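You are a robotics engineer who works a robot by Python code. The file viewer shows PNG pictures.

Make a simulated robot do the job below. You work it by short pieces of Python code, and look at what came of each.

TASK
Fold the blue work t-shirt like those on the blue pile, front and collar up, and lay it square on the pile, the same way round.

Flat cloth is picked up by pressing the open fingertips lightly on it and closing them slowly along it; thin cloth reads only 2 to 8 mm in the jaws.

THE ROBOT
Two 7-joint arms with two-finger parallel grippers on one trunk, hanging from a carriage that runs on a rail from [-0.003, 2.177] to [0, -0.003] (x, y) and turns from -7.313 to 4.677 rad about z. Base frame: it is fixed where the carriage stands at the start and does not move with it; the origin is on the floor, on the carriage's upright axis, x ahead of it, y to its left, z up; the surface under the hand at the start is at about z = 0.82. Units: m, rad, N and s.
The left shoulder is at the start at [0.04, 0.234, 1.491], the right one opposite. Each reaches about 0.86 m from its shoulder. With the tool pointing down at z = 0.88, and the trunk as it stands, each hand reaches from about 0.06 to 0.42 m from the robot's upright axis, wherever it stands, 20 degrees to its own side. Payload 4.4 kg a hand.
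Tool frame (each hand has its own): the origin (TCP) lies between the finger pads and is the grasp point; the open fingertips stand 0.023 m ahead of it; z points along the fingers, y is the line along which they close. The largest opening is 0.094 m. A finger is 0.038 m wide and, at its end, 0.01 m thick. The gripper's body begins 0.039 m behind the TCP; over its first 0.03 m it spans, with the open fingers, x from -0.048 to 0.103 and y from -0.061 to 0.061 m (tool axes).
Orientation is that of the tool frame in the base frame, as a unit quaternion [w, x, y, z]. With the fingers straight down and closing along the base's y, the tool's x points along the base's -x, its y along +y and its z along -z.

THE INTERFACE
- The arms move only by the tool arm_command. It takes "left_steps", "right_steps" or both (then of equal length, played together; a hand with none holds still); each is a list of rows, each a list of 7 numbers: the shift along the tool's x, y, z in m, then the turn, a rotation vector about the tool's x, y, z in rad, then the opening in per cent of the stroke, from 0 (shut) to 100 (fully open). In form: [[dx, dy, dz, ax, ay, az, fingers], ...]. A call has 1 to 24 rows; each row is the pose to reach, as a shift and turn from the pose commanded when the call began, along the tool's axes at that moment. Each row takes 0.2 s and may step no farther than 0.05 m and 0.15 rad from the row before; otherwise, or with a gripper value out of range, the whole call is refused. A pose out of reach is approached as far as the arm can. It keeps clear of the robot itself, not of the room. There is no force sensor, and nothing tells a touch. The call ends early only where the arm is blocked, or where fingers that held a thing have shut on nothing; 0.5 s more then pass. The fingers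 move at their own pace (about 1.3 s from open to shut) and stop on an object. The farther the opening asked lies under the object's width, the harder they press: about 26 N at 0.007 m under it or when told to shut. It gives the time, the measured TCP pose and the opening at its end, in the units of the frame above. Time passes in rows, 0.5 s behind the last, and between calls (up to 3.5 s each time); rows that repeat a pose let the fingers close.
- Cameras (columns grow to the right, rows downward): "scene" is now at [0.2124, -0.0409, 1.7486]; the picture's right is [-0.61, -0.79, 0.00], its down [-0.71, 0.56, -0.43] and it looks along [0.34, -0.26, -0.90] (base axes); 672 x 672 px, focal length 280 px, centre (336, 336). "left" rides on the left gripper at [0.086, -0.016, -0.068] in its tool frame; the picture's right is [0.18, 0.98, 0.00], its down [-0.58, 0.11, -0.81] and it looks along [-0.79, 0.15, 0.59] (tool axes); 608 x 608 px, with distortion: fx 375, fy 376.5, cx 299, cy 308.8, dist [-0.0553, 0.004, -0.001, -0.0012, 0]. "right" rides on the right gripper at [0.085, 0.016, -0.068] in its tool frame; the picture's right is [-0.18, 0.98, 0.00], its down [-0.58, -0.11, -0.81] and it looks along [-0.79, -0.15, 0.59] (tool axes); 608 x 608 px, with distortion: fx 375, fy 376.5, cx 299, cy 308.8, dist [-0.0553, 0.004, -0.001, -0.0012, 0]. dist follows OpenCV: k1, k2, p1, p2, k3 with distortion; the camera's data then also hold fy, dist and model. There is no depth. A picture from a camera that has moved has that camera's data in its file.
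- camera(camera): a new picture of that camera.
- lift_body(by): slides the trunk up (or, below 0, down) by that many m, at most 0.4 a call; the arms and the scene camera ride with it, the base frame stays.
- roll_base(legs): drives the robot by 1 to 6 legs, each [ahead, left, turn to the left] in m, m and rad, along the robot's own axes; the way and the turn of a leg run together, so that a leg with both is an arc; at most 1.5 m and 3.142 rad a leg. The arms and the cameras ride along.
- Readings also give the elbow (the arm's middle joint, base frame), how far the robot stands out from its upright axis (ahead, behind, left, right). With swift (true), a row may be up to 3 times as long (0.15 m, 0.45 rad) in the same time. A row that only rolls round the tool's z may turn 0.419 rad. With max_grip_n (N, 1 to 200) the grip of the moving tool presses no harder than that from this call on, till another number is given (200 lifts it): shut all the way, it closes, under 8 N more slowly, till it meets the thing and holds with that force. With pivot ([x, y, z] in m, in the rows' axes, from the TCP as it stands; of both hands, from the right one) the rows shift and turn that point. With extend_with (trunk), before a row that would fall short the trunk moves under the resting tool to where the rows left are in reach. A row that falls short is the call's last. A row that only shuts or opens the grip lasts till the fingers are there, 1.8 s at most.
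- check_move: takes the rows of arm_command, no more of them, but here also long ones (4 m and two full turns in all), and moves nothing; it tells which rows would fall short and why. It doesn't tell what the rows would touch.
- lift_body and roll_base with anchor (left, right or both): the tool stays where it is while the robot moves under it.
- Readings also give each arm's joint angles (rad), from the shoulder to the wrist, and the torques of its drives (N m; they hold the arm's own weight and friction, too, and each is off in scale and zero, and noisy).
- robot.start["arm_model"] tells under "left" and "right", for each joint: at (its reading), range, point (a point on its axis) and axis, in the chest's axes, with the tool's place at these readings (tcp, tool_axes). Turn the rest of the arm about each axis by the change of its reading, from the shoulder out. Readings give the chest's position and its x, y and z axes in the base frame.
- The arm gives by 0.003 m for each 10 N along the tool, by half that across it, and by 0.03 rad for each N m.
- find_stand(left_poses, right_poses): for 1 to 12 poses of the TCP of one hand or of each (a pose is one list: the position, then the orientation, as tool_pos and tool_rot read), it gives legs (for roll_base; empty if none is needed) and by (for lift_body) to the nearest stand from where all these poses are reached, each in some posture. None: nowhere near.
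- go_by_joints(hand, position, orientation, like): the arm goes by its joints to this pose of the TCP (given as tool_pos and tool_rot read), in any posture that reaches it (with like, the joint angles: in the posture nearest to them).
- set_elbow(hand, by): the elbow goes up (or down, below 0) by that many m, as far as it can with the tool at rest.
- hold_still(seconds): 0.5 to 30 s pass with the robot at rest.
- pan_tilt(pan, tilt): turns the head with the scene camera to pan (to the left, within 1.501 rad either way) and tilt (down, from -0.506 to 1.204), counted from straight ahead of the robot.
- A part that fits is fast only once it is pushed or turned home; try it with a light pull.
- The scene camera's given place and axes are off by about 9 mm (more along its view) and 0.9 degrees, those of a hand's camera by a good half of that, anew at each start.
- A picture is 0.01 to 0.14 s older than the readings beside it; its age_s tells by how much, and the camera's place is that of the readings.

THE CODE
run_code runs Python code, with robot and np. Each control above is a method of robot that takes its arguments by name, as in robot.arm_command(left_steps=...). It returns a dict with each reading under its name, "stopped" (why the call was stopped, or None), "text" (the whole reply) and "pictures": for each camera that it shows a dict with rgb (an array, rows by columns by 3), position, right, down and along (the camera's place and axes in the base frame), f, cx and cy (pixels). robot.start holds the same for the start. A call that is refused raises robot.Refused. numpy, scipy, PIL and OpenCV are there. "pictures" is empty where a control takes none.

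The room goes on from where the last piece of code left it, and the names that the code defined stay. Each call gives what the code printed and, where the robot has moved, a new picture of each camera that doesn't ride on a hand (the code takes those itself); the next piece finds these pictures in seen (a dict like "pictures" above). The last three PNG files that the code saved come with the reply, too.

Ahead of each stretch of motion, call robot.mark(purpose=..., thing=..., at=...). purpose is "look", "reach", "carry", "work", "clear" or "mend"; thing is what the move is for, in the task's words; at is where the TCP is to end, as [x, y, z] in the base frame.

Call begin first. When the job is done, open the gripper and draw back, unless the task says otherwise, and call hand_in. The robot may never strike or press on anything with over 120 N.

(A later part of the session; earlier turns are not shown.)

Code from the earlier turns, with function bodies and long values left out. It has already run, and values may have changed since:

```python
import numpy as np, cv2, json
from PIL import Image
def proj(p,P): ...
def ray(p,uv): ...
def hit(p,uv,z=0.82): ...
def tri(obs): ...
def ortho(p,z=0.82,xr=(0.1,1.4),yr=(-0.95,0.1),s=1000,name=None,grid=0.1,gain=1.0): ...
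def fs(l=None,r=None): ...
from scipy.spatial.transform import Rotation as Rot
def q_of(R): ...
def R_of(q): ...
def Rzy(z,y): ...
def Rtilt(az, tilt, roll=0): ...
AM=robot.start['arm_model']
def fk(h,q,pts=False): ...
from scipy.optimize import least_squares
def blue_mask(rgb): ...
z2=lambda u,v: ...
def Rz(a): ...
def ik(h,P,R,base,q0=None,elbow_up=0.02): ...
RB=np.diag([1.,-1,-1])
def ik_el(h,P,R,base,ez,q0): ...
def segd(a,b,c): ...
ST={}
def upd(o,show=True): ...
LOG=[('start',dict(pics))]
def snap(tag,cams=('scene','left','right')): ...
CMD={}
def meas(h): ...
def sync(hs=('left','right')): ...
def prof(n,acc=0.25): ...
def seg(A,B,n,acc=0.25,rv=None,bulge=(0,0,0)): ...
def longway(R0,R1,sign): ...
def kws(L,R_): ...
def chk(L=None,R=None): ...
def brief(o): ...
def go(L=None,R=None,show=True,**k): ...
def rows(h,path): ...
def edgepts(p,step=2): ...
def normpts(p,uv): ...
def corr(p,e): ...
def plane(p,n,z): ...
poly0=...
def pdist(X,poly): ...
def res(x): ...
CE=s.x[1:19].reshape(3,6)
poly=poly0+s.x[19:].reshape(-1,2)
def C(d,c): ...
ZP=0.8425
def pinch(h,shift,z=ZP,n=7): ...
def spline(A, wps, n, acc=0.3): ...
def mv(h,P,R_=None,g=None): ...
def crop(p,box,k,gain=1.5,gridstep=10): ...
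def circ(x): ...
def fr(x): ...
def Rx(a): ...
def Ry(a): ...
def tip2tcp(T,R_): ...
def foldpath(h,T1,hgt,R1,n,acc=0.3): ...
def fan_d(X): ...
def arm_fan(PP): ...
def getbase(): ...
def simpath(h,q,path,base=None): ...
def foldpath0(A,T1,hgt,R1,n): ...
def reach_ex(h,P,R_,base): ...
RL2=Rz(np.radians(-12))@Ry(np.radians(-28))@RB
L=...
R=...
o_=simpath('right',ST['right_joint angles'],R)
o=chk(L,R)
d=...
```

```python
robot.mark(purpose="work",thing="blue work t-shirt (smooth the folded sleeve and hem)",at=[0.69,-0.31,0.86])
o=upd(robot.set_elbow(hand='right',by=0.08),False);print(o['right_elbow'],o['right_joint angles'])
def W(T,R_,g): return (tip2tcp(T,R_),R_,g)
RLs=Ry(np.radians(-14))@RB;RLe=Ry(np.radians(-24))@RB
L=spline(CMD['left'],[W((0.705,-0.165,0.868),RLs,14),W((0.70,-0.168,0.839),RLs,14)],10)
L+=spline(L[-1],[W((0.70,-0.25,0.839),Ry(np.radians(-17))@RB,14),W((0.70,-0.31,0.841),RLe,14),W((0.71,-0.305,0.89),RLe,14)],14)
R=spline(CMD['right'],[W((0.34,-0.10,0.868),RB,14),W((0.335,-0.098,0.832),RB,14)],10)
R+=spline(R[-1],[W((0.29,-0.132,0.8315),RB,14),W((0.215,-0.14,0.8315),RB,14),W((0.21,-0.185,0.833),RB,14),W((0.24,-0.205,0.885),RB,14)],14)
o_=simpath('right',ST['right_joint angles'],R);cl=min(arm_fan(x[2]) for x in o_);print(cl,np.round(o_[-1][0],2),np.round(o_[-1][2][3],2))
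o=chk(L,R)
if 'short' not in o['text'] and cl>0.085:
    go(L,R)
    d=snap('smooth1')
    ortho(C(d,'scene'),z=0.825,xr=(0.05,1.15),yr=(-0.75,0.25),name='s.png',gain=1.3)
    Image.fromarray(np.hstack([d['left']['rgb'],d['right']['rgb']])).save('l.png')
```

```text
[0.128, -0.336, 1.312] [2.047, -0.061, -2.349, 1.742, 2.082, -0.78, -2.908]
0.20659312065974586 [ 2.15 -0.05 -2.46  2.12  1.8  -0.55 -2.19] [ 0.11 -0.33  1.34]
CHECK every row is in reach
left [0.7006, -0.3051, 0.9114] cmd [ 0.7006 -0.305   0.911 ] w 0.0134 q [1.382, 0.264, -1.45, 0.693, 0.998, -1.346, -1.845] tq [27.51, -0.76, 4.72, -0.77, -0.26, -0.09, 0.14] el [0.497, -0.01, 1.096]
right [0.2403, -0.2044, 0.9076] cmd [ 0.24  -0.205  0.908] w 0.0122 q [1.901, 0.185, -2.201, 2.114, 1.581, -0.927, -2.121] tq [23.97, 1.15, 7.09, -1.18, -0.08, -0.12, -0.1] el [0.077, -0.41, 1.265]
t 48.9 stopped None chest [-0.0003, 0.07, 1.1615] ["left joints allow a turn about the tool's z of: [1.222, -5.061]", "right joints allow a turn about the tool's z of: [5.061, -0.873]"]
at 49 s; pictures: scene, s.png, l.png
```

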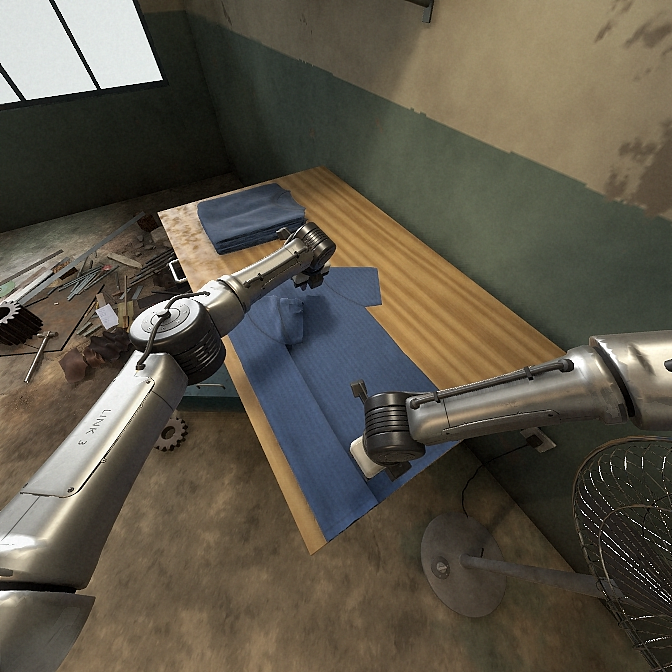

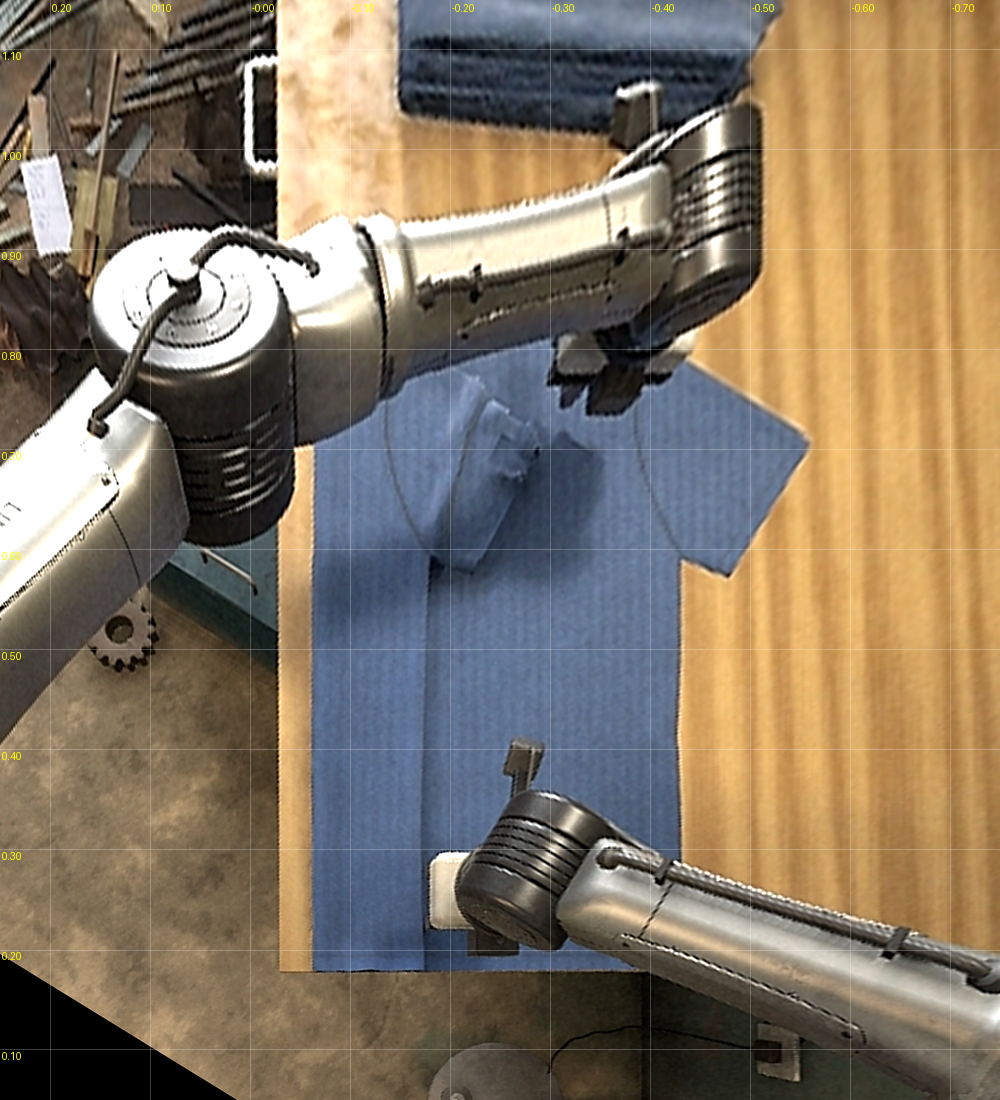

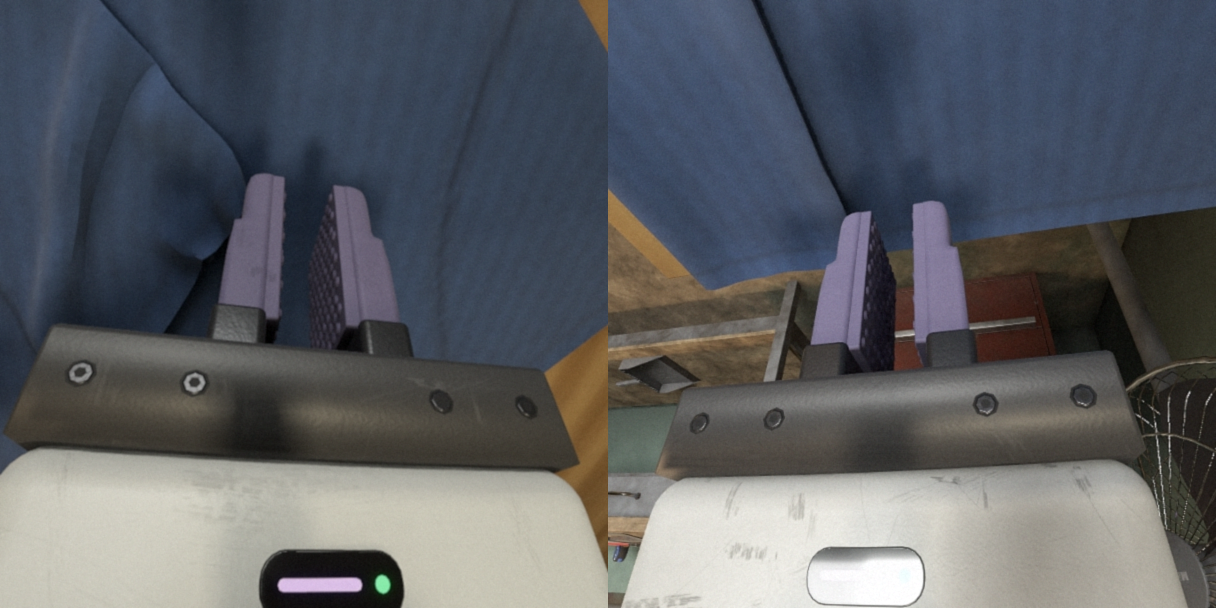

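```python
def simbase(h,q,pose,b0,b1,n=8):
    out=[]
    for a in np.linspace(0,1,n+1)[1:]:
        b=tuple(np.array(b0)*(1-a)+np.array(b1)*a);x=simpath(h,q,[pose],b)[0];q=x[0];out.append(x)
    return out
b1=(0,np.radians(-66),1.16)
o_=simbase('right',ST['right_joint angles'],CMD['right'],getbase(),b1);cl=min(arm_fan(x[2]) for x in o_)
print(cl,np.round(o_[-1][0],2),np.round(o_[-1][2][3],2))
hd=getbase()[1];v=Rz(hd).T@np.array([0,-0.072,0]);print(v)
if cl>0.09:
    robot.mark(purpose="reach",thing="blue work t-shirt (far sleeve and hem corner)",at=[0.69,-0.50,0.85])
    o=upd(robot.roll_base(legs=[[float(v[0]),float(v[1]),float(np.radians(-66)-hd)]],anchor='both'));sync()
    o=upd(robot.pan_tilt(pan=0.62,tilt=0.95),False)
```

```text
0.09783951851439274 [ 1.84 -0.23 -2.02  1.93  1.66 -1.   -2.23] [ 0.05 -0.4   1.24]
[ 0.05176129 -0.05004767  0.        ]
time_s: 52.5
left_tool_pos: [0.7001, -0.3079, 0.9116]
left_tool_rot: [0.001, 0.978, -0.004, 0.21]
left_grip_width: 0.0134
left_joint angles: [1.258, 1.103, -1.41, 1.513, 1.012, -1.447, -1.534]
left_joint torques: [17.68, 3.62, 8.02, -1.47, -0.24, -0.3, 0.37]
left_elbow: [0.6, 0.015, 1.105]
right_tool_pos: [0.2398, -0.2057, 0.9076]
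right_tool_rot: [0.0, 1.0, -0.003, 0.0]
right_grip_width: 0.0122
right_joint angles: [1.838, -0.23, -2.025, 1.925, 1.66, -1.005, -2.224]
right_joint torques: [21.37, 2.59, 7.41, -1.04, -0.2, 0.01, -0.05]
right_elbow: [0.046, -0.4051, 1.242]
trunk travel left (down, up): [-0.297, 0.473]
robot x, y, heading: [0.0004, 0.0024, -1.161]
stands out: [0.61, 0.09, 0.62, 0.3]
chest position: [0.0001, -0.0002, 1.1604]
chest axes: [[0.4036, -0.9149, 0.0], [0.9149, 0.4036, 0.0001], [-0.0001, -0.0001, 1.0]]
head pan, tilt: [0.25, 0.948]
at 54 s; pictures: scene
```

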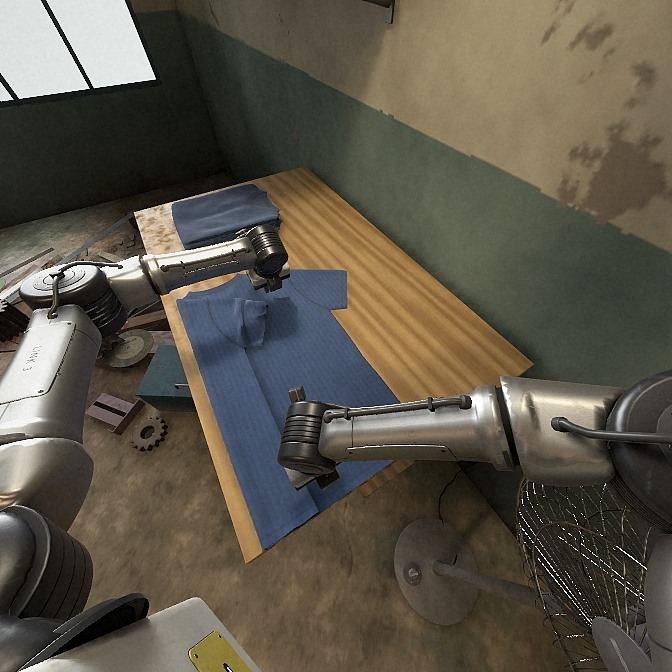

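```python
def res2(x): return res(np.r_[0.8225,x])
s=least_squares(res2,np.r_[CE.ravel(),(poly-poly0).ravel()],loss='soft_l1',x_scale=0.01)
CE=s.x[:18].reshape(3,6);poly=poly0+s.x[18:].reshape(-1,2);print(np.round(CE,4));print(np.round(poly,3).tolist())
for yaw,lean in((0,20),(0,28),(-12,20),(-12,28),(-20,22),(-20,28)):
    R_=Rz(np.radians(yaw))@Ry(np.radians(-lean))@RB
    print(yaw,lean,round(reach_ex('left',tip2tcp((0.705,-0.51,0.83),R_),R_,getbase()),3))
RL2=Rz(np.radians(-18))@Ry(np.radians(-27))@RB
L=spline(CMD['left'],[W((0.70,-0.50,0.862),RL2,48)],9)
for up in (0,):
    R=spline(CMD['right'],[W((0.228,-0.398,0.856),RB,48)],9)
    o_=simpath('right',ST['right_joint angles'],R);print([round(arm_fan(x[2]),3) for x in o_],np.round(o_[-1][0],2),np.round(o_[-1][2][3],2))
q,e,er,PP=ik_el('right',CMD['right'][0],CMD['right'][1],getbase(),1.4,ST['right_joint angles']);print(np.round(q,2),np.round(PP[3],3))
for Rr in (RB,Rz(np.radians(-20))@RB):
  R=spline(CMD['right'],[W((0.228,-0.398,0.856),Rr,48)],9)
  o_=simpath('right',q,R);print([round(arm_fan(x[2]),3) for x in o_],np.round(o_[-1][0],2),np.round(o_[-1][2][3],2))
  q2,e,er,PP=ik_el('right',R[-1][0],Rr,getbase(),1.4,q);print(np.round(q2,2),np.round(PP[3],3),arm_fan(PP))
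```

```text
[[-0.0027  0.0021 -0.003  -0.0032 -0.0037  0.0015]
 [-0.0011  0.0029  0.0009  0.0001 -0.0018 -0.0017]
 [ 0.0006 -0.0007 -0.0094 -0.0049  0.0009  0.0023]]
[[0.258, -0.141], [0.676, -0.161], [0.658, -0.111], [0.802, -0.03], [0.901, -0.204], [0.937, -0.325], [0.954, -0.347], [0.932, -0.388], [0.928, -0.43], [0.933, -0.47], [0.947, -0.502], [0.927, -0.52], [0.88, -0.632], [0.764, -0.798], [0.631, -0.706], [0.655, -0.652], [0.238, -0.636]]
0 20 0.718
0 28 0.707
-12 20 0.709
-12 28 0.694
-20 22 0.699
-20 28 0.687
[np.float64(0.093), np.float64(0.084), np.float64(0.069), np.float64(0.055), np.float64(0.042), np.float64(0.03), np.float64(0.022), np.float64(0.017), np.float64(0.016)] [ 1.75  0.05 -2.14  1.67  1.72 -1.01 -2.77] [-0.04 -0.47  1.21]
[ 2.06 -0.35 -2.16  1.92  1.86 -0.74 -2.29] [ 0.068 -0.355  1.304]
[np.float64(0.158), np.float64(0.15), np.float64(0.134), np.float64(0.117), np.float64(0.101), np.float64(0.085), np.float64(0.071), np.float64(0.063), np.float64(0.06)] [ 1.89 -0.05 -2.31  1.67  1.91 -0.82 -2.83] [-0.01 -0.44  1.26]
[ 2.   -0.17 -2.47  1.67  2.14 -0.65 -2.95] [ 0.016 -0.412  1.29 ] 0.10584393203499046
[np.float64(0.159), np.float64(0.151), np.float64(0.137), np.float64(0.122), np.float64(0.107), np.float64(0.093), np.float64(0.08), np.float64(0.072), np.float64(0.07)] [ 1.91 -0.07 -2.35  1.67  1.95 -0.78 -2.5 ] [-0.01 -0.44  1.26]
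[ 2.03 -0.21 -2.52  1.67  2.23 -0.61 -2.66] [ 0.025 -0.401  1.297] 0.1171897833409761
at 54 s; pictures: none, as the robot has not moved
```

```python
for x_ in (0.24,0.28,0.32):
 for lean in (0,15):
  for yaw in (0,-12):
    Rr=Rz(np.radians(yaw))@Ry(np.radians(lean))@RB
    R=spline(CMD['right'],[W((x_,-0.398,0.83),Rr,48)],9)
    o_=simpath('right',q,R)
    q2,e,er,PP=ik_el('right',R[-1][0],Rr,getbase(),1.4,q)
    print(x_,lean,yaw,round(min(arm_fan(x[2]) for x in o_),3),np.round(o_[-1][0],2),np.round(o_[-1][2][3],2),'best',round(arm_fan(PP),3))
for T in ((0.705,-0.51),(0.68,-0.495),(0.66,-0.485)):
  for yaw,lean in((0,22),(-15,22),(-25,20),(-30,25)):
    R_=Rz(np.radians(yaw))@Ry(np.radians(-lean))@RB
    print(T,yaw,lean,round(reach_ex('left',tip2tcp(T+(0.83,),R_),R_,getbase()),3))
d=snap('turn2');ortho(C(d,'scene'),z=0.823,xr=(0.05,1.15),yr=(-0.75,0.25),name='s.png',gain=1.3)
```

```text
0.24 0 0 0.053 [ 1.83 -0.09 -2.33  1.6   1.9  -0.81 -2.84] [ 0.   -0.44  1.23] best 0.099
0.24 0 -12 0.059 [ 1.84 -0.11 -2.35  1.6   1.92 -0.78 -2.64] [ 0.   -0.44  1.24] best 0.105
0.24 15 0 0.066 [ 1.78 -0.2  -2.32  1.41  2.05 -1.11 -2.97] [ 0.03 -0.42  1.21] best 0.059
0.24 15 -12 0.062 [ 1.77 -0.18 -2.33  1.39  2.11 -1.11 -2.81] [ 0.03 -0.43  1.21] best 0.11
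0.28 0 0 0.057 [ 1.78 -0.16 -2.29  1.45  1.94 -0.88 -2.9 ] [ 0.02 -0.43  1.21] best 0.081
0.28 0 -12 0.062 [ 1.79 -0.17 -2.31  1.45  1.97 -0.86 -2.7 ] [ 0.03 -0.43  1.22] best 0.118
0.28 15 0 0.051 [ 1.64 -0.21 -2.17  1.23  1.92 -1.29 -2.98] [ 0.04 -0.42  1.17] best 0.033
0.28 15 -12 0.075 [ 1.71 -0.26 -2.3   1.21  2.14 -1.19 -2.87] [ 0.05 -0.41  1.19] best 0.106
0.32 0 0 0.069 [ 1.72 -0.23 -2.26  1.27  1.99 -0.95 -2.98] [ 0.05 -0.41  1.19] best 0.056
0.32 0 -12 0.074 [ 1.73 -0.24 -2.28  1.27  2.01 -0.93 -2.78] [ 0.05 -0.41  1.2 ] best 0.118
0.32 15 0 0.034 [ 1.36 -0.21 -1.73  1.04  1.47 -1.62 -2.98] [ 0.05 -0.41  1.11] best 0.037
0.32 15 -12 0.096 [ 1.64 -0.36 -2.29  0.98  2.16 -1.28 -2.95] [ 0.08 -0.38  1.17] best 0.095
(0.705, -0.51) 0 22 0.715
(0.705, -0.51) -15 22 0.703
(0.705, -0.51) -25 20 0.701
(0.705, -0.51) -30 25 0.687
(0.68, -0.495) 0 22 0.689
(0.68, -0.495) -15 22 0.676
(0.68, -0.495) -25 20 0.674
(0.68, -0.495) -30 25 0.66
(0.66, -0.485) 0 22 0.67
(0.66, -0.485) -15 22 0.657
(0.66, -0.485) -25 20 0.655
(0.66, -0.485) -30 25 0.641
at 54 s; pictures: s.png
```

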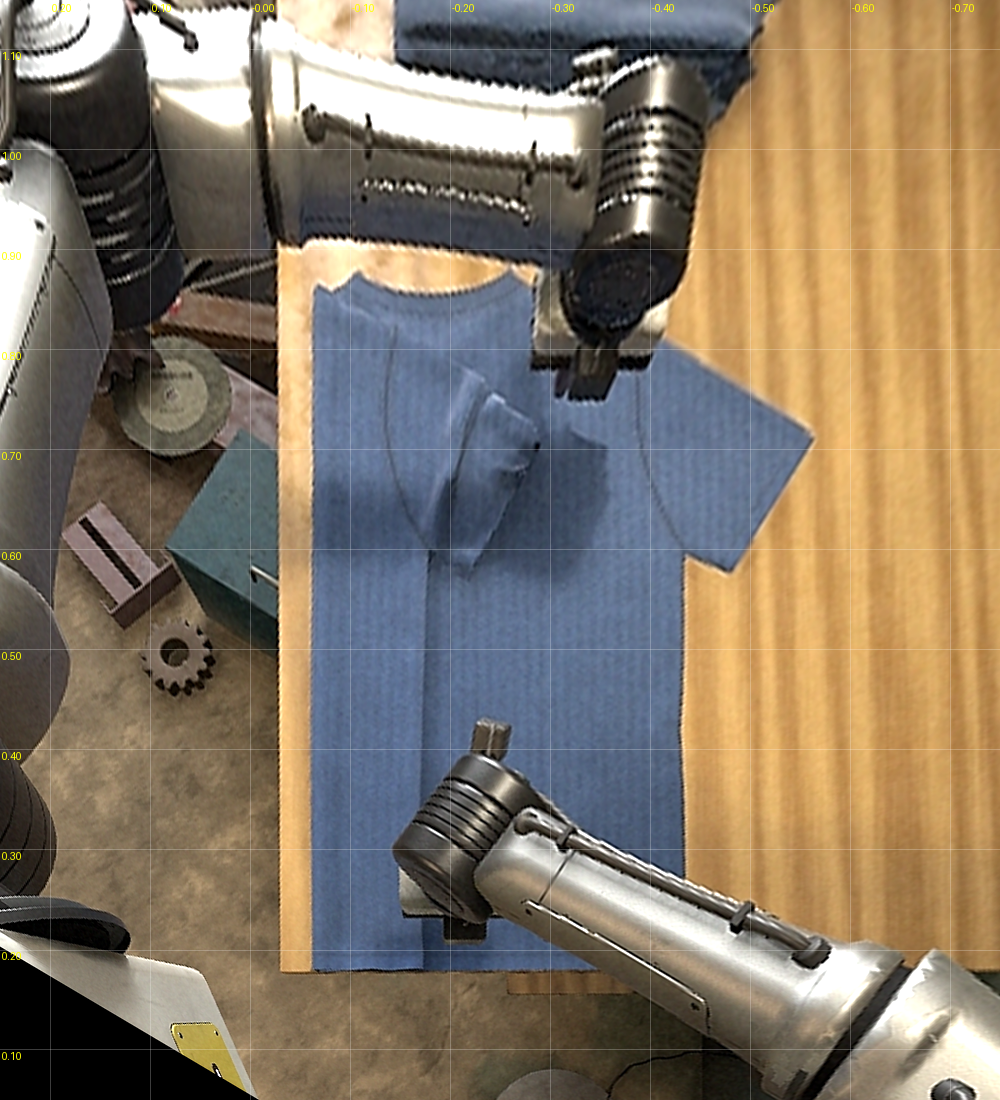

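```python
RL2=Rz(np.radians(-31))@Ry(np.radians(-24))@RB
RR2=Rz(np.radians(-10))@RB
L=spline(CMD['left'],[W((0.688,-0.506,0.865),RL2,48)],10)
R=spline(CMD['right'],[W((0.265,-0.27,0.925),Rz(np.radians(-5))@RB,25),W((0.27,-0.398,0.935),RR2,48)],10)
o_=simpath('right',ST['right_joint angles'],R);print([round(arm_fan(x[2]),3) for x in o_],np.round(o_[-1][0],2),np.round(o_[-1][2][3],2))
o_=simpath('right',q,R);print([round(arm_fan(x[2]),3) for x in o_],np.round(o_[-1][0],2),np.round(o_[-1][2][3],2))
q2,e,er,PP=ik_el('right',R[-1][0],RR2,getbase(),1.45,q);print(np.round(q2,2),np.round(PP[3],3),arm_fan(PP))
o_=simpath('right',q2,seg(R[-1],W((0.27,-0.398,0.82),RR2,48),6));print([round(arm_fan(x[2]),3) for x in o_],np.round(o_[-1][0],2),np.round(o_[-1][2][3],2))
chk(L,R)
```

```text
[np.float64(0.096), np.float64(0.094), np.float64(0.09), np.float64(0.084), np.float64(0.075), np.float64(0.066), np.float64(0.057), np.float64(0.049), np.float64(0.045), np.float64(0.044)] [ 1.83  0.01 -2.    1.57  1.85 -1.16 -2.68] [-0.03 -0.46  1.24]
[np.float64(0.16), np.float64(0.155), np.float64(0.147), np.float64(0.138), np.float64(0.127), np.float64(0.116), np.float64(0.105), np.float64(0.095), np.float64(0.089), np.float64(0.087)] [ 1.96 -0.07 -2.18  1.57  2.05 -0.99 -2.75] [-0.01 -0.43  1.29]
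[ 2.14 -0.22 -2.41  1.57  2.4  -0.79 -2.95] [ 0.023 -0.38   1.334] 0.14540522042650086
[np.float64(0.144), np.float64(0.139), np.float64(0.133), np.float64(0.127), np.float64(0.122), np.float64(0.118)] [ 1.91 -0.31 -2.55  1.48  2.3  -0.64 -2.9 ] [ 0.06 -0.39  1.25]
CHECK every row is in reach
at 54 s; pictures: scene
```

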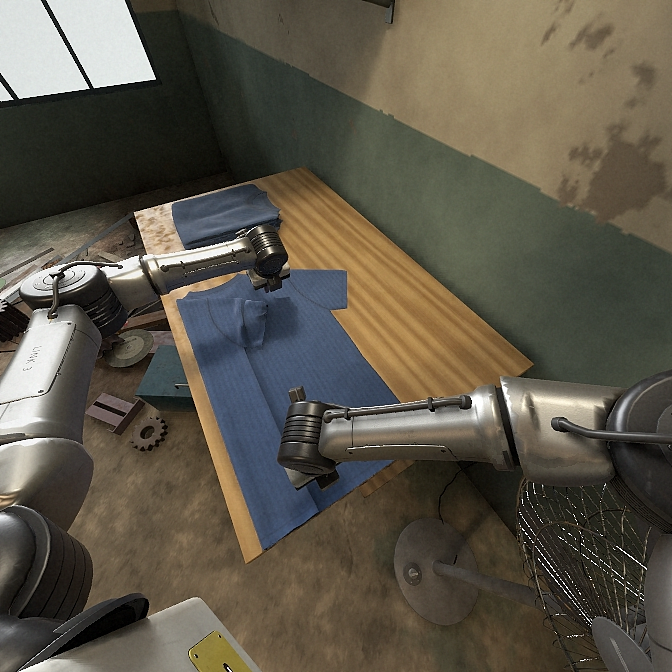

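```python
robot.mark(purpose="reach",thing="blue work t-shirt (far sleeve and hem corner)",at=[0.68,-0.50,0.85])
o=upd(robot.set_elbow(hand='right',by=0.075),False);print(o['right_elbow'],o['right_joint angles'])
o_=simpath('right',ST['right_joint angles'],R);cl=min(arm_fan(x[2]) for x in o_);print(cl)
if cl>0.08:
    go(L,R)
    o=upd(robot.set_elbow(hand='right',by=0.06),False);print(o['right_elbow'],o['right_joint angles'])
    d=snap('hover2')
    a=ortho(C(d,'left'),z=0.823,xr=(0.5,0.85),yr=(-0.65,-0.35),s=2000,gain=1.3,grid=0.05)
    b=ortho(C(d,'right'),z=0.823,xr=(0.1,0.45),yr=(-0.55,-0.25),s=2000,gain=1.3,grid=0.05)
    Image.fromarray(np.hstack([np.array(a)[:700],np.array(b)[:700]])).save('l.png')
```

```text
[0.071, -0.344, 1.314] [2.093, -0.375, -2.187, 1.925, 1.906, -0.691, -2.313]
0.09407413462746066
left [0.68, -0.5014, 0.8859] cmd [ 0.68   -0.5012  0.886 ] w 0.0454 q [1.312, 0.595, -1.4, 0.81, 1.073, -1.169, -2.236] tq [25.33, 1.97, 6.36, -0.79, -0.04, 0.1, 0.34] el [0.527, -0.159, 1.082]
right [0.27, -0.3986, 0.9585] cmd [ 0.27  -0.398  0.958] w 0.0442 q [1.892, -0.024, -2.082, 1.569, 1.939, -1.082, -2.716] tq [26.5, 1.67, 7.5, -4.16, -0.06, -0.07, -0.05] el [-0.02, -0.446, 1.264]
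t 57.4 stopped None chest [-0.0001, -0.0003, 1.1602] ["left joints allow a turn about the tool's z of: [0.698, -5.934]", "right joints allow a turn about the tool's z of: [6.109, -0.349]"]
[0.016, -0.392, 1.326] [2.105, -0.187, -2.367, 1.569, 2.325, -0.824, -2.904]
at 59 s; pictures: scene, l.png
```

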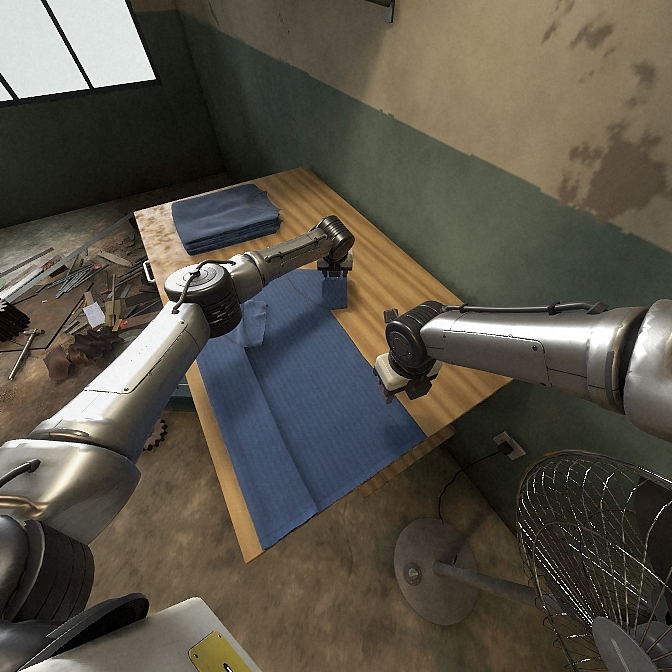

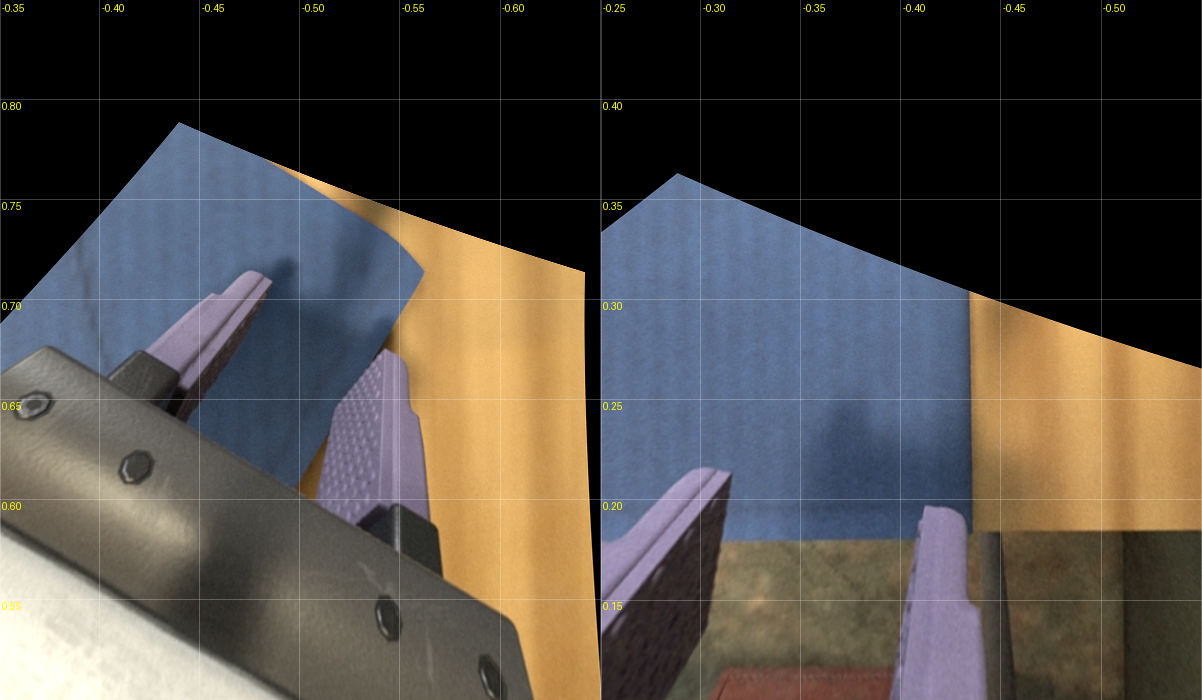

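```python
RR2=Rz(np.radians(-14))@RB
L=seg(CMD['left'],W((0.688,-0.506,0.8255),RL2,48),7,0.4)
R=seg(CMD['right'],(np.array([0.29,-0.401,ZP]),RR2,48),7,0.4)
go(L,R)
print('fan',arm_fan(simpath('right',ST['right_joint angles'],[CMD['right']])[0][2]))
def pinch(h,dist,dirn,n=5):
    P0,R0,g0=CMD[h];u=R0[:,1]*np.sign(R0[:,1]@np.array(dirn))
    return [(P0+u*dist*(g0-max(g,5))/(g0-5),R0,g) for g in list(np.linspace(g0,15,n+1)[1:])+[0,0]]
go(pinch('left',0.018,(0,1,0)),pinch('right',0.018,(0,1,0)))
print('fan',arm_fan(simpath('right',ST['right_joint angles'],[CMD['right']])[0][2]))
d=snap('pinch2')
Image.fromarray(np.hstack([d['left']['rgb'],d['right']['rgb']])).save('l.png')
```

```text
left [0.6803, -0.5024, 0.8504] cmd [ 0.68   -0.5012  0.8465] w 0.0454 q [1.264, 0.555, -1.403, 0.731, 1.068, -1.1, -2.25] tq [21.23, 1.42, 3.02, -1.14, 0.31, -0.01, 0.31] el [0.517, -0.166, 1.065]
right [0.2915, -0.4029, 0.8457] cmd [ 0.29   -0.401   0.8425] w 0.0442 q [1.695, -0.14, -2.217, 1.386, 1.859, -0.955, -2.663] tq [14.37, 1.92, 6.57, -3.03, -0.25, 0.21, -0.02] el [0.02, -0.436, 1.188]
t 60.4 stopped None chest [0.0006, -0.0009, 1.1612] ["left joints allow a turn about the tool's z of: [0.698, -5.411]", "right joints allow a turn about the tool's z of: [5.76, -0.349]"]
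fan 0.037949485889798885
left [0.6821, -0.5016, 0.8507] cmd [ 0.6893 -0.4858  0.8465] w 0.0259 q [1.264, 0.562, -1.401, 0.74, 1.068, -1.101, -2.25] tq [23.05, 2.58, 4.74, -0.98, -0.04, -0.16, 0.33] el [0.518, -0.164, 1.064]
right [0.2941, -0.4044, 0.8496] cmd [ 0.2944 -0.3835  0.8425] w 0.0262 q [1.7, -0.136, -2.203, 1.391, 1.834, -0.963, -2.649] tq [14.71, 2.48, 7.53, -3.11, -0.24, 0.08, -0.04] el [0.019, -0.4371, 1.188]
t 61.3 stopped stopped in row 3 (right hand): the arm was blocked; the commanded pose is now the measured one chest [0.001, -0.0014, 1.1597] ["left joints allow a turn about the tool's z of: [0.698, -5.585]", "right joints allow a turn about the tool's z of: [5.76, -0.349]", 'stopped in row 3 (right hand): the arm was blocked; the commanded pose is now the measured one']
fan 0.04203121038121824
at 61 s; pictures: scene, l.png
```

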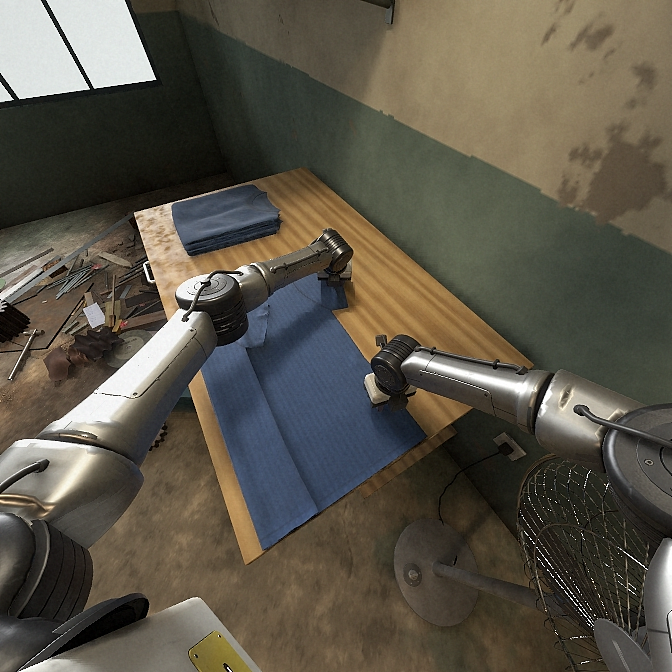

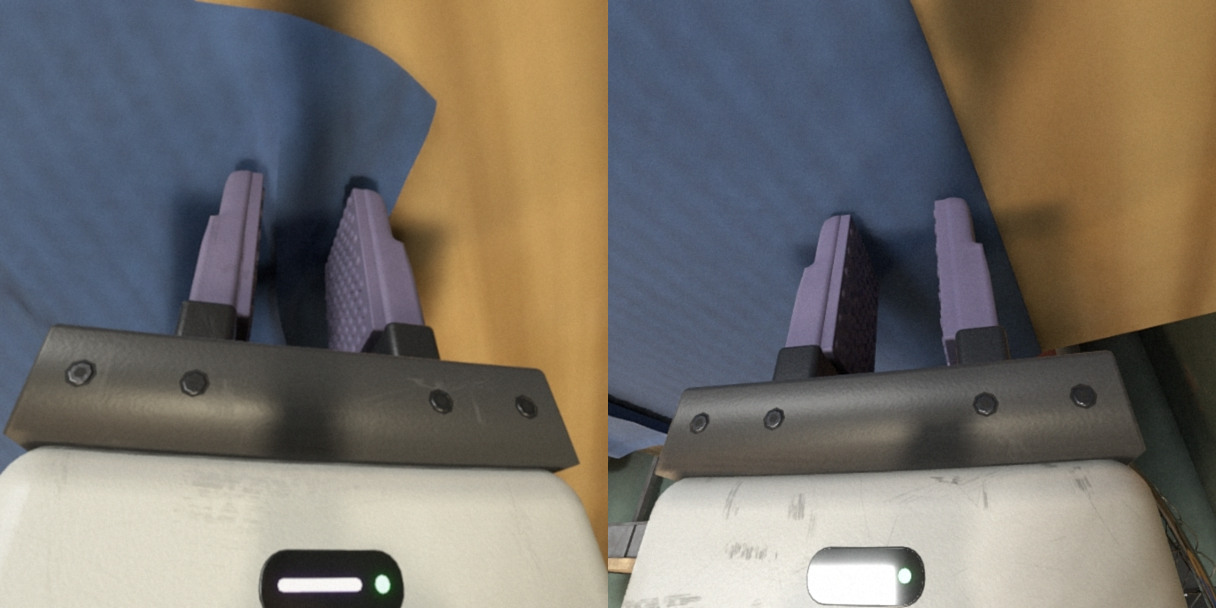

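```python
sync();CMD['left']=(CMD['left'][0],CMD['left'][1],27.5);CMD['right']=(CMD['right'][0],CMD['right'][1],27.5)
def ik_q3(h,P,R,base,q3,q0):
    by,hd,cz=base; B=Rz(hd); o=np.array([0,by,cz]);Pc=B.T@(np.array(P)-o);Rc=B.T@R
    rg=np.array(AM[h]['range']); q0=np.array(q0,float)
    def f(q):
        T,Rt,PP,_=fk(h,q,True)
        return np.r_[(T-Pc)*20,Rot.from_matrix(Rt@Rc.T).as_rotvec()*5,0.002*(q-q0),0.3*(q[2]-q3)]
    s=least_squares(f,np.clip(q0,rg[:,0]+0.06,rg[:,1]-0.06),bounds=(rg[:,0]+0.05,rg[:,1]-0.05))
    T,Rt,PP,_=fk(h,s.x,True)
    return s.x,np.linalg.norm(T-Pc),(PP@B.T+o)
for x_,lean,yaw in [(0.29,0,-14),(0.33,0,-14),(0.37,0,-14),(0.40,0,-14),(0.31,20,-14),(0.33,20,-14),(0.33,20,-25),(0.345,20,-25)]:
    Rr=Rz(np.radians(yaw))@Ry(np.radians(lean))@RB
    s_=''
    for q3 in (-2.2,-1.9,-1.5):
        q2,e,PP=ik_q3('right',tip2tcp((x_,-0.40,0.824),Rr),Rr,getbase(),q3,ST['right_joint angles'])
        s_+=' | %s %s fan %.3f'%(np.round(q2[[1,2,3,6]],2),np.round(PP[3],2),arm_fan(PP))
    print(x_,lean,yaw,round(reach_ex('right',tip2tcp((x_,-0.40,0.824),Rr),Rr,getbase()),3),s_)
a=np.array(crop(dict(LOG)['hover2']['scene'],(480,380,672,672),3,2.0,20));b=np.array(crop(d['scene'],(480,380,672,672),3,2.0,20))
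Image.fromarray(np.hstack([a,b])).save('s.png')
```

```text
0.29 0 -14 0.576  | [-0.13 -2.2   1.4  -2.65] [ 0.02 -0.44  1.19] fan 0.036 | [-0.02 -1.9   1.4  -2.61] [-0.01 -0.46  1.12] fan 0.000 | [ 0.01 -1.5   1.4  -2.68] [-0.03 -0.44  1.02] fan 0.000
0.33 0 -14 0.611  | [-0.23 -2.2   1.22 -2.74] [ 0.05 -0.42  1.17] fan 0.058 | [-0.14 -1.9   1.22 -2.69] [ 0.02 -0.43  1.11] fan 0.001 | [-0.1  -1.5   1.22 -2.74] [ 0.   -0.42  1.03] fan 0.000
0.37 0 -14 0.646  | [-0.34 -2.2   0.99 -2.84] [ 0.08 -0.39  1.15] fan 0.089 | [-0.26 -1.9   0.99 -2.79] [ 0.06 -0.4   1.11] fan 0.054 | [-0.23 -1.5   0.99 -2.83] [ 0.04 -0.39  1.04] fan 0.034
0.4 0 -14 0.672  | [-0.35 -1.84  0.81 -2.88] [ 0.08 -0.38  1.09] fan 0.084 | [-0.35 -1.76  0.79 -2.88] [ 0.08 -0.37  1.08] fan 0.083 | [-0.35 -1.51  0.78 -2.92] [ 0.08 -0.36  1.05] fan 0.082
0.31 20 -14 0.656  | [-0.34 -2.2   0.91 -2.92] [ 0.08 -0.39  1.14] fan 0.087 | [-0.27 -1.9   0.91 -2.87] [ 0.06 -0.4   1.1 ] fan 0.056 | [-0.25 -1.5   0.91 -2.88] [ 0.05 -0.39  1.04] fan 0.039
0.33 20 -14 0.673  | [-0.35 -1.95  0.78 -2.93] [ 0.08 -0.38  1.1 ] fan 0.085 | [-0.35 -1.89  0.76 -2.94] [ 0.08 -0.38  1.09] fan 0.083 | [-0.33 -1.5   0.76 -2.95] [ 0.07 -0.37  1.05] fan 0.074
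0.33 20 -25 0.675  | [-0.35 -2.    0.76 -2.79] [ 0.08 -0.38  1.1 ] fan 0.086 | [-0.34 -1.9   0.74 -2.78] [ 0.08 -0.38  1.09] fan 0.080 | [-0.32 -1.5   0.74 -2.78] [ 0.07 -0.37  1.05] fan 0.069
0.345 20 -25 0.688  | [-0.35 -1.76  0.71 -2.78] [ 0.08 -0.37  1.08] fan 0.083 | [-0.35 -1.68  0.7  -2.79] [ 0.08 -0.37  1.07] fan 0.082 | [-0.35 -1.55  0.69 -2.8 ] [ 0.08 -0.37  1.05] fan 0.082
at 61 s; pictures: s.png
```

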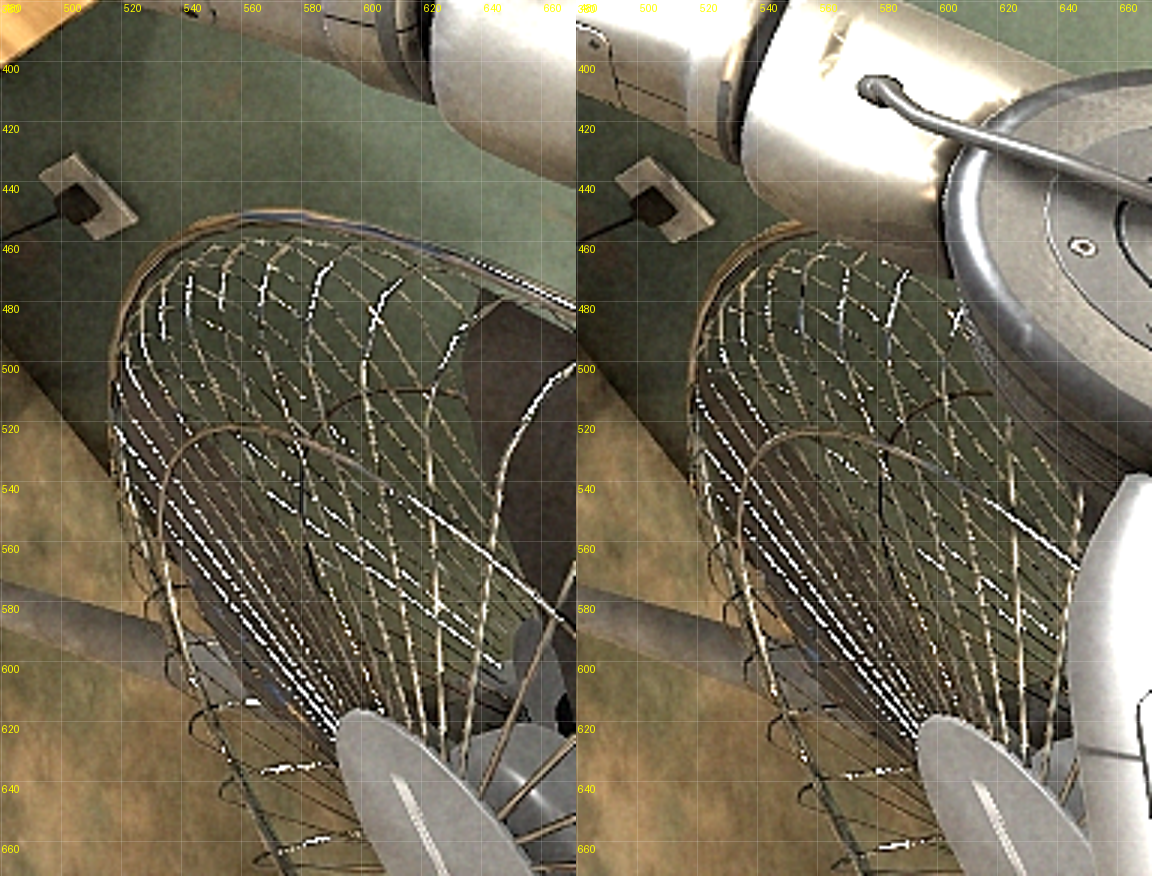

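```python
RR2=Rz(np.radians(-16))@Ry(np.radians(20))@RB
R=spline(CMD['right'],[(CMD['right'][0]+[0.008,0.002,0.022],Rz(np.radians(-14))@Ry(np.radians(5))@RB,36),W((0.328,-0.401,0.85),RR2,48),W((0.328,-0.401,0.8253),RR2,48)],10)
o_=simpath('right',ST['right_joint angles'],R);print([round(float(arm_fan(x[2])),3) for x in o_],np.round(o_[-1][0],2),np.round(o_[-1][2][3],2))
Rf=foldpath0(W((0.333,-0.383,0.8283),RR2,0),(0.333,-0.299,0.84),0.03,Ry(np.radians(12))@Rx(np.radians(-22))@RB,12)
o_=simpath('right',o_[-1][0],Rf);print([round(float(arm_fan(x[2])),3) for x in o_],np.round(o_[-1][0],2),np.round(o_[-1][2][3],2),max(x[1] for x in o_))
o=chk(None,R)
if 'short' not in o['text']:
    robot.mark(purpose="mend",thing="blue work t-shirt (far side edge, elbow off the fan)",at=[0.335,-0.40,0.85])
    go(None,R)
    d=snap('regrip2')
    Image.fromarray(np.hstack([d['left']['rgb'],d['right']['rgb']])).save('l.png')
```

```text
[0.04, 0.044, 0.049, 0.057, 0.071, 0.089, 0.102, 0.101, 0.099, 0.098] [ 1.49 -0.38 -2.11  0.77  1.98 -1.51 -2.93] [ 0.09 -0.37  1.12]
[0.099, 0.099, 0.099, 0.1, 0.106, 0.109, 0.107, 0.105, 0.103, 0.099, 0.098, 0.098] [ 1.43 -0.38 -1.89  1.3   1.29 -1.66 -2.6 ] [ 0.09 -0.37  1.1 ] 9.212136492277126e-05
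CHECK every row is in reach
left [0.6815, -0.5001, 0.8511] cmd [ 0.6821 -0.5016  0.8507] w 0.0256 q [1.264, 0.565, -1.401, 0.749, 1.066, -1.103, -2.244] tq [25.23, 2.15, 4.39, -0.82, -0.04, -0.1, 0.23] el [0.519, -0.163, 1.065]
right [0.296, -0.403, 0.8564] cmd [ 0.3356 -0.4032  0.8469] w 0.0333 q [1.7, -0.133, -2.182, 1.393, 1.822, -0.991, -2.648] tq [21.12, 3.03, 6.86, -2.86, -0.11, -0.08, 0.0] el [0.019, -0.437, 1.19]
t 62.4 stopped stopped in row 3 (right hand): the arm was blocked; the commanded pose is now the measured one chest [0.0012, -0.0005, 1.1601] ["right joints allow a turn about the tool's z of: [5.934, -0.349]", 'stopped in row 3 (right hand): the arm was blocked; the commanded pose is now the measured one']
at 62 s; pictures: scene, l.png
```

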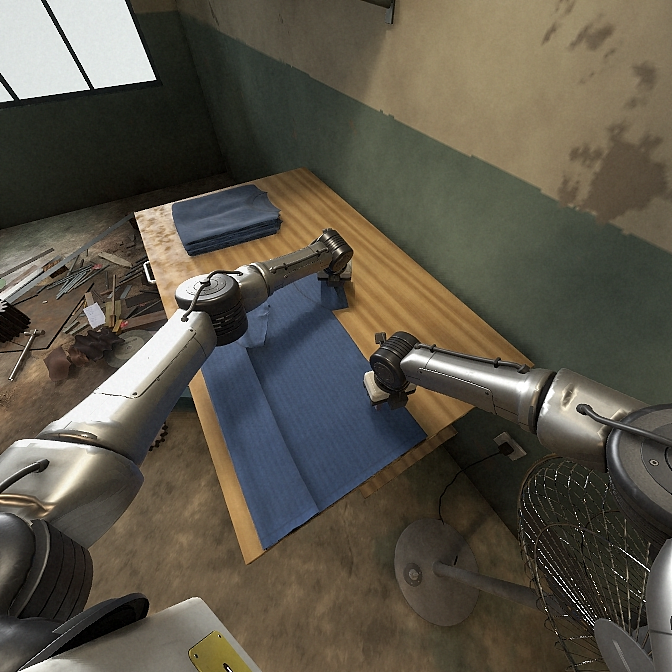

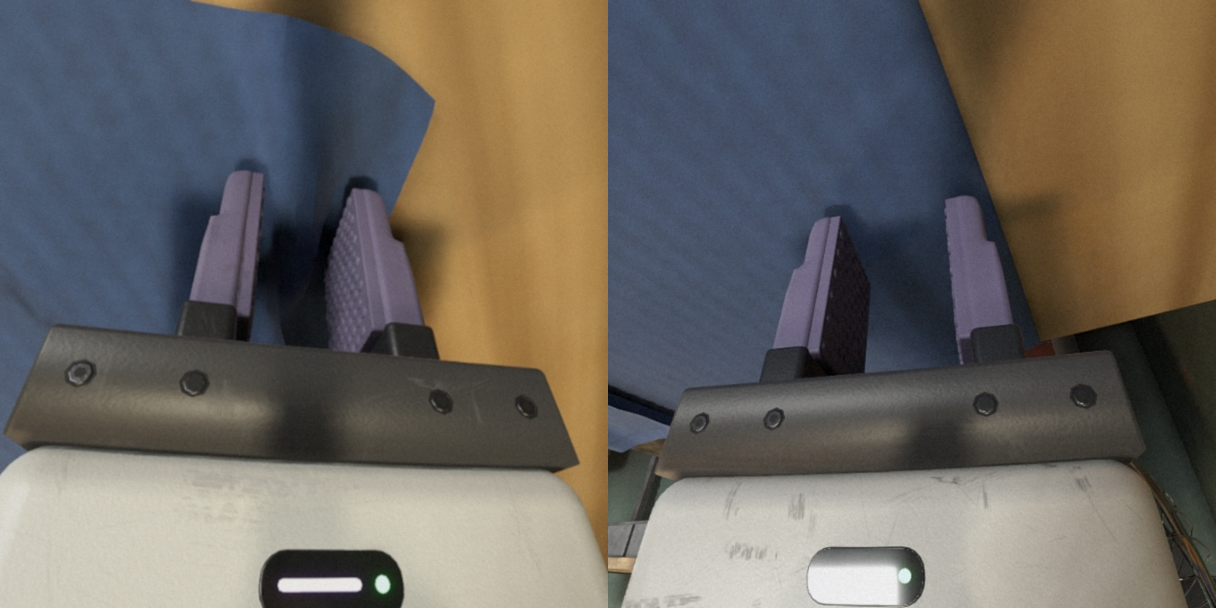

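```python
robot.mark(purpose="mend",thing="right elbow off the fan",at=[0.335,-0.40,0.85])
o=upd(robot.set_elbow(hand='right',by=0.07),False);brief(o)
sync(['right']);CMD['right']=(CMD['right'][0],CMD['right'][1],36)
R=spline(CMD['right'],[W((0.31,-0.401,0.865),Rz(np.radians(-15))@Ry(np.radians(8))@RB,44),W((0.33,-0.401,0.86),RR2,48),W((0.33,-0.401,0.8253),RR2,48)],9,0.2)
o_=simpath('right',ST['right_joint angles'],R);print([round(float(arm_fan(x[2])),3) for x in o_],np.round(o_[-1][0],2),np.round(o_[-1][2][3],2))
```

```text
left [0.6803, -0.4999, 0.851] cmd [ 0.6821 -0.5016  0.8507] w 0.0256 q [1.262, 0.565, -1.401, 0.745, 1.066, -1.101, -2.246] tq [23.25, 1.81, 5.17, -1.45, -0.21, -0.14, 0.21] el [0.519, -0.164, 1.066]
right [0.2941, -0.4025, 0.8555] cmd [ 0.3356 -0.4032  0.8469] w 0.0333 q [1.925, -0.361, -2.559, 1.391, 2.388, -0.675, -2.896] tq [26.39, 3.59, 3.6, -6.65, -0.15, 0.15, -0.09] el [0.072, -0.375, 1.256]
t 63.6 stopped None chest [0.0002, -0.0003, 1.1616] []
[0.133, 0.134, 0.137, 0.127, 0.115, 0.105, 0.103, 0.1, 0.099] [ 1.46 -0.38 -2.06  0.74  1.92 -1.54 -2.94] [ 0.09 -0.37  1.11]
at 64 s; pictures: scene
```

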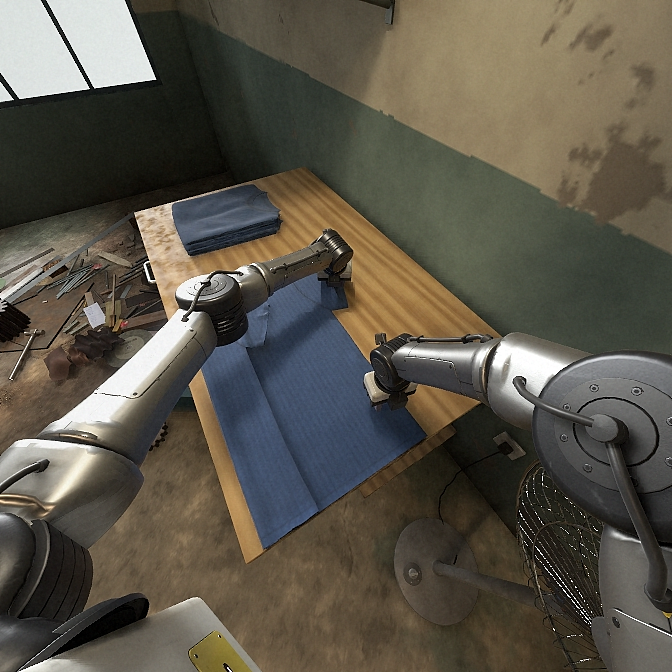

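```python
robot.mark(purpose="reach",thing="blue work t-shirt (far side edge)",at=[0.337,-0.403,0.85])
o=go(None,R)
print('fan',arm_fan(simpath('right',ST['right_joint angles'],[meas('right')+(0,)])[0][2]))
d=snap('regrip2')
Image.fromarray(np.hstack([d['left']['rgb'],d['right']['rgb']])).save('l.png')
```

```text
left [0.6804, -0.5002, 0.851] cmd [ 0.6821 -0.5016  0.8507] w 0.0256 q [1.262, 0.564, -1.401, 0.745, 1.066, -1.101, -2.246] tq [23.09, 1.93, 5.02, -1.87, -0.07, 0.1, 0.25] el [0.519, -0.164, 1.066]
right [0.3382, -0.4038, 0.85] cmd [ 0.3376 -0.4032  0.8469] w 0.0445 q [1.518, -0.41, -2.196, 0.744, 2.08, -1.482, -2.969] tq [22.23, -0.03, 3.74, -3.76, -0.73, 0.87, 0.01] el [0.094, -0.366, 1.126]
t 65.6 stopped None chest [0.0002, -0.0006, 1.1618] ["right joints allow a turn about the tool's z of: [5.934, 0.0]"]
fan 0.09874369717573811
at 66 s; pictures: scene, l.png
```

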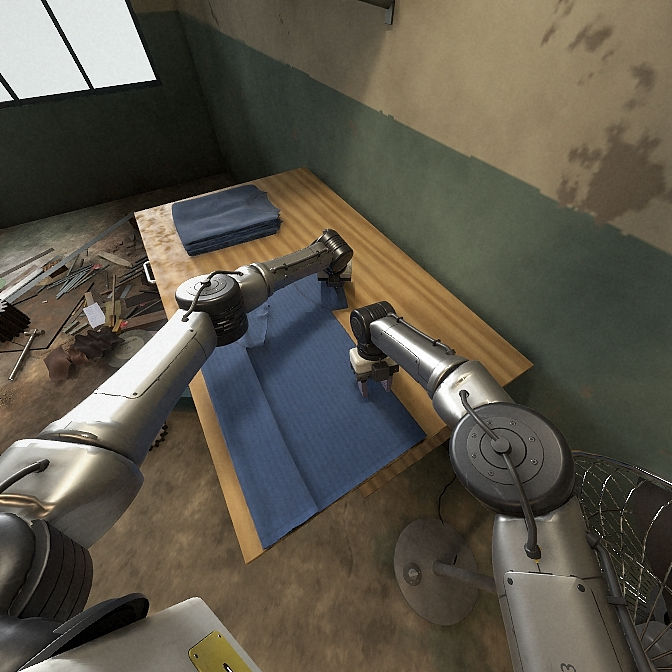

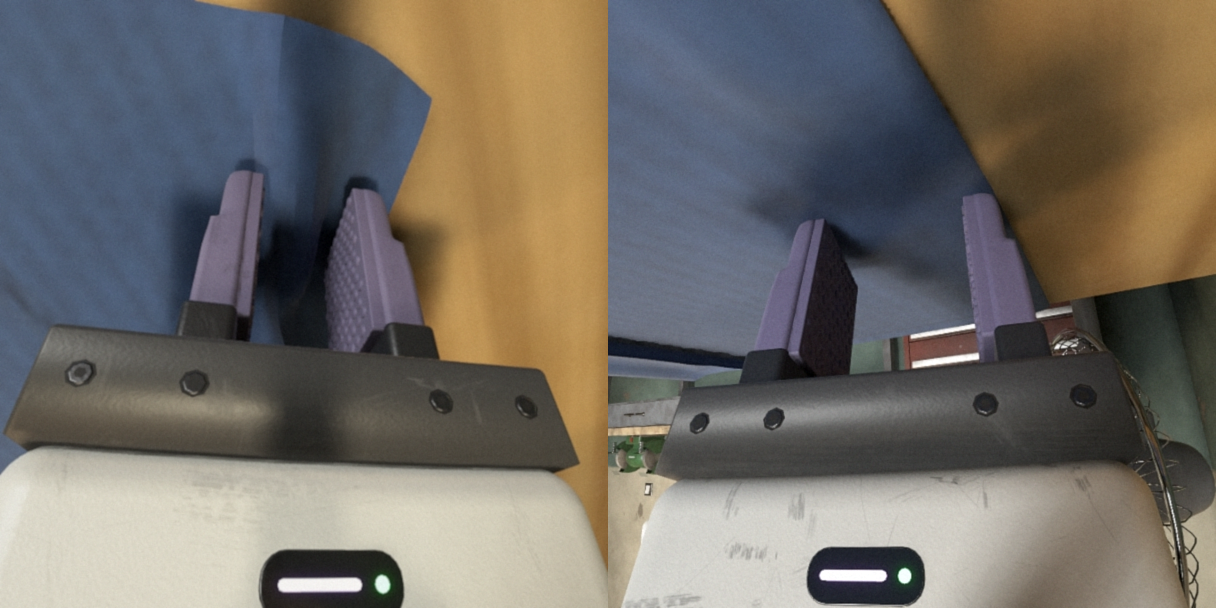

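```python
Pm,Rm=meas('left');CMD['left']=(Pm,Rm,27.5)
u=Rm[:,1]*np.sign(Rm[1,1])
L=[(Pm+[0,0,-0.0035]+u*s_,Rm,g) for s_,g in[(0,27.5),(0,27.5),(0.002,23),(0.004,19),(0.006,15),(0.011,0),(0.011,0)]]
go(L,pinch('right',0.018,(0,1,0)))
d=snap('pinch2b')
Image.fromarray(np.hstack([d['left']['rgb'],d['right']['rgb']])).save('l.png')
```

```text
left [0.6857, -0.4938, 0.8505] cmd [ 0.6861 -0.4908  0.8475] w 0.0051 q [1.255, 0.595, -1.398, 0.784, 1.065, -1.096, -2.239] tq [18.94, 3.31, 3.66, -1.59, 0.0, -0.47, 0.26] el [0.526, -0.154, 1.064]
right [0.3438, -0.3899, 0.8501] cmd [ 0.3425 -0.3859  0.8469] w 0.0051 q [1.452, -0.384, -2.012, 0.771, 1.874, -1.552, -2.896] tq [21.62, -3.28, 4.17, -0.38, 0.21, 0.31, -0.04] el [0.088, -0.369, 1.108]
t 67.2 stopped None chest [0.0008, -0.0017, 1.1612] ["left joints allow a turn about the tool's z of: [0.698, -5.76]", "right joints allow a turn about the tool's z of: [5.76, 0.0]"]
at 67 s; pictures: scene, l.png
```

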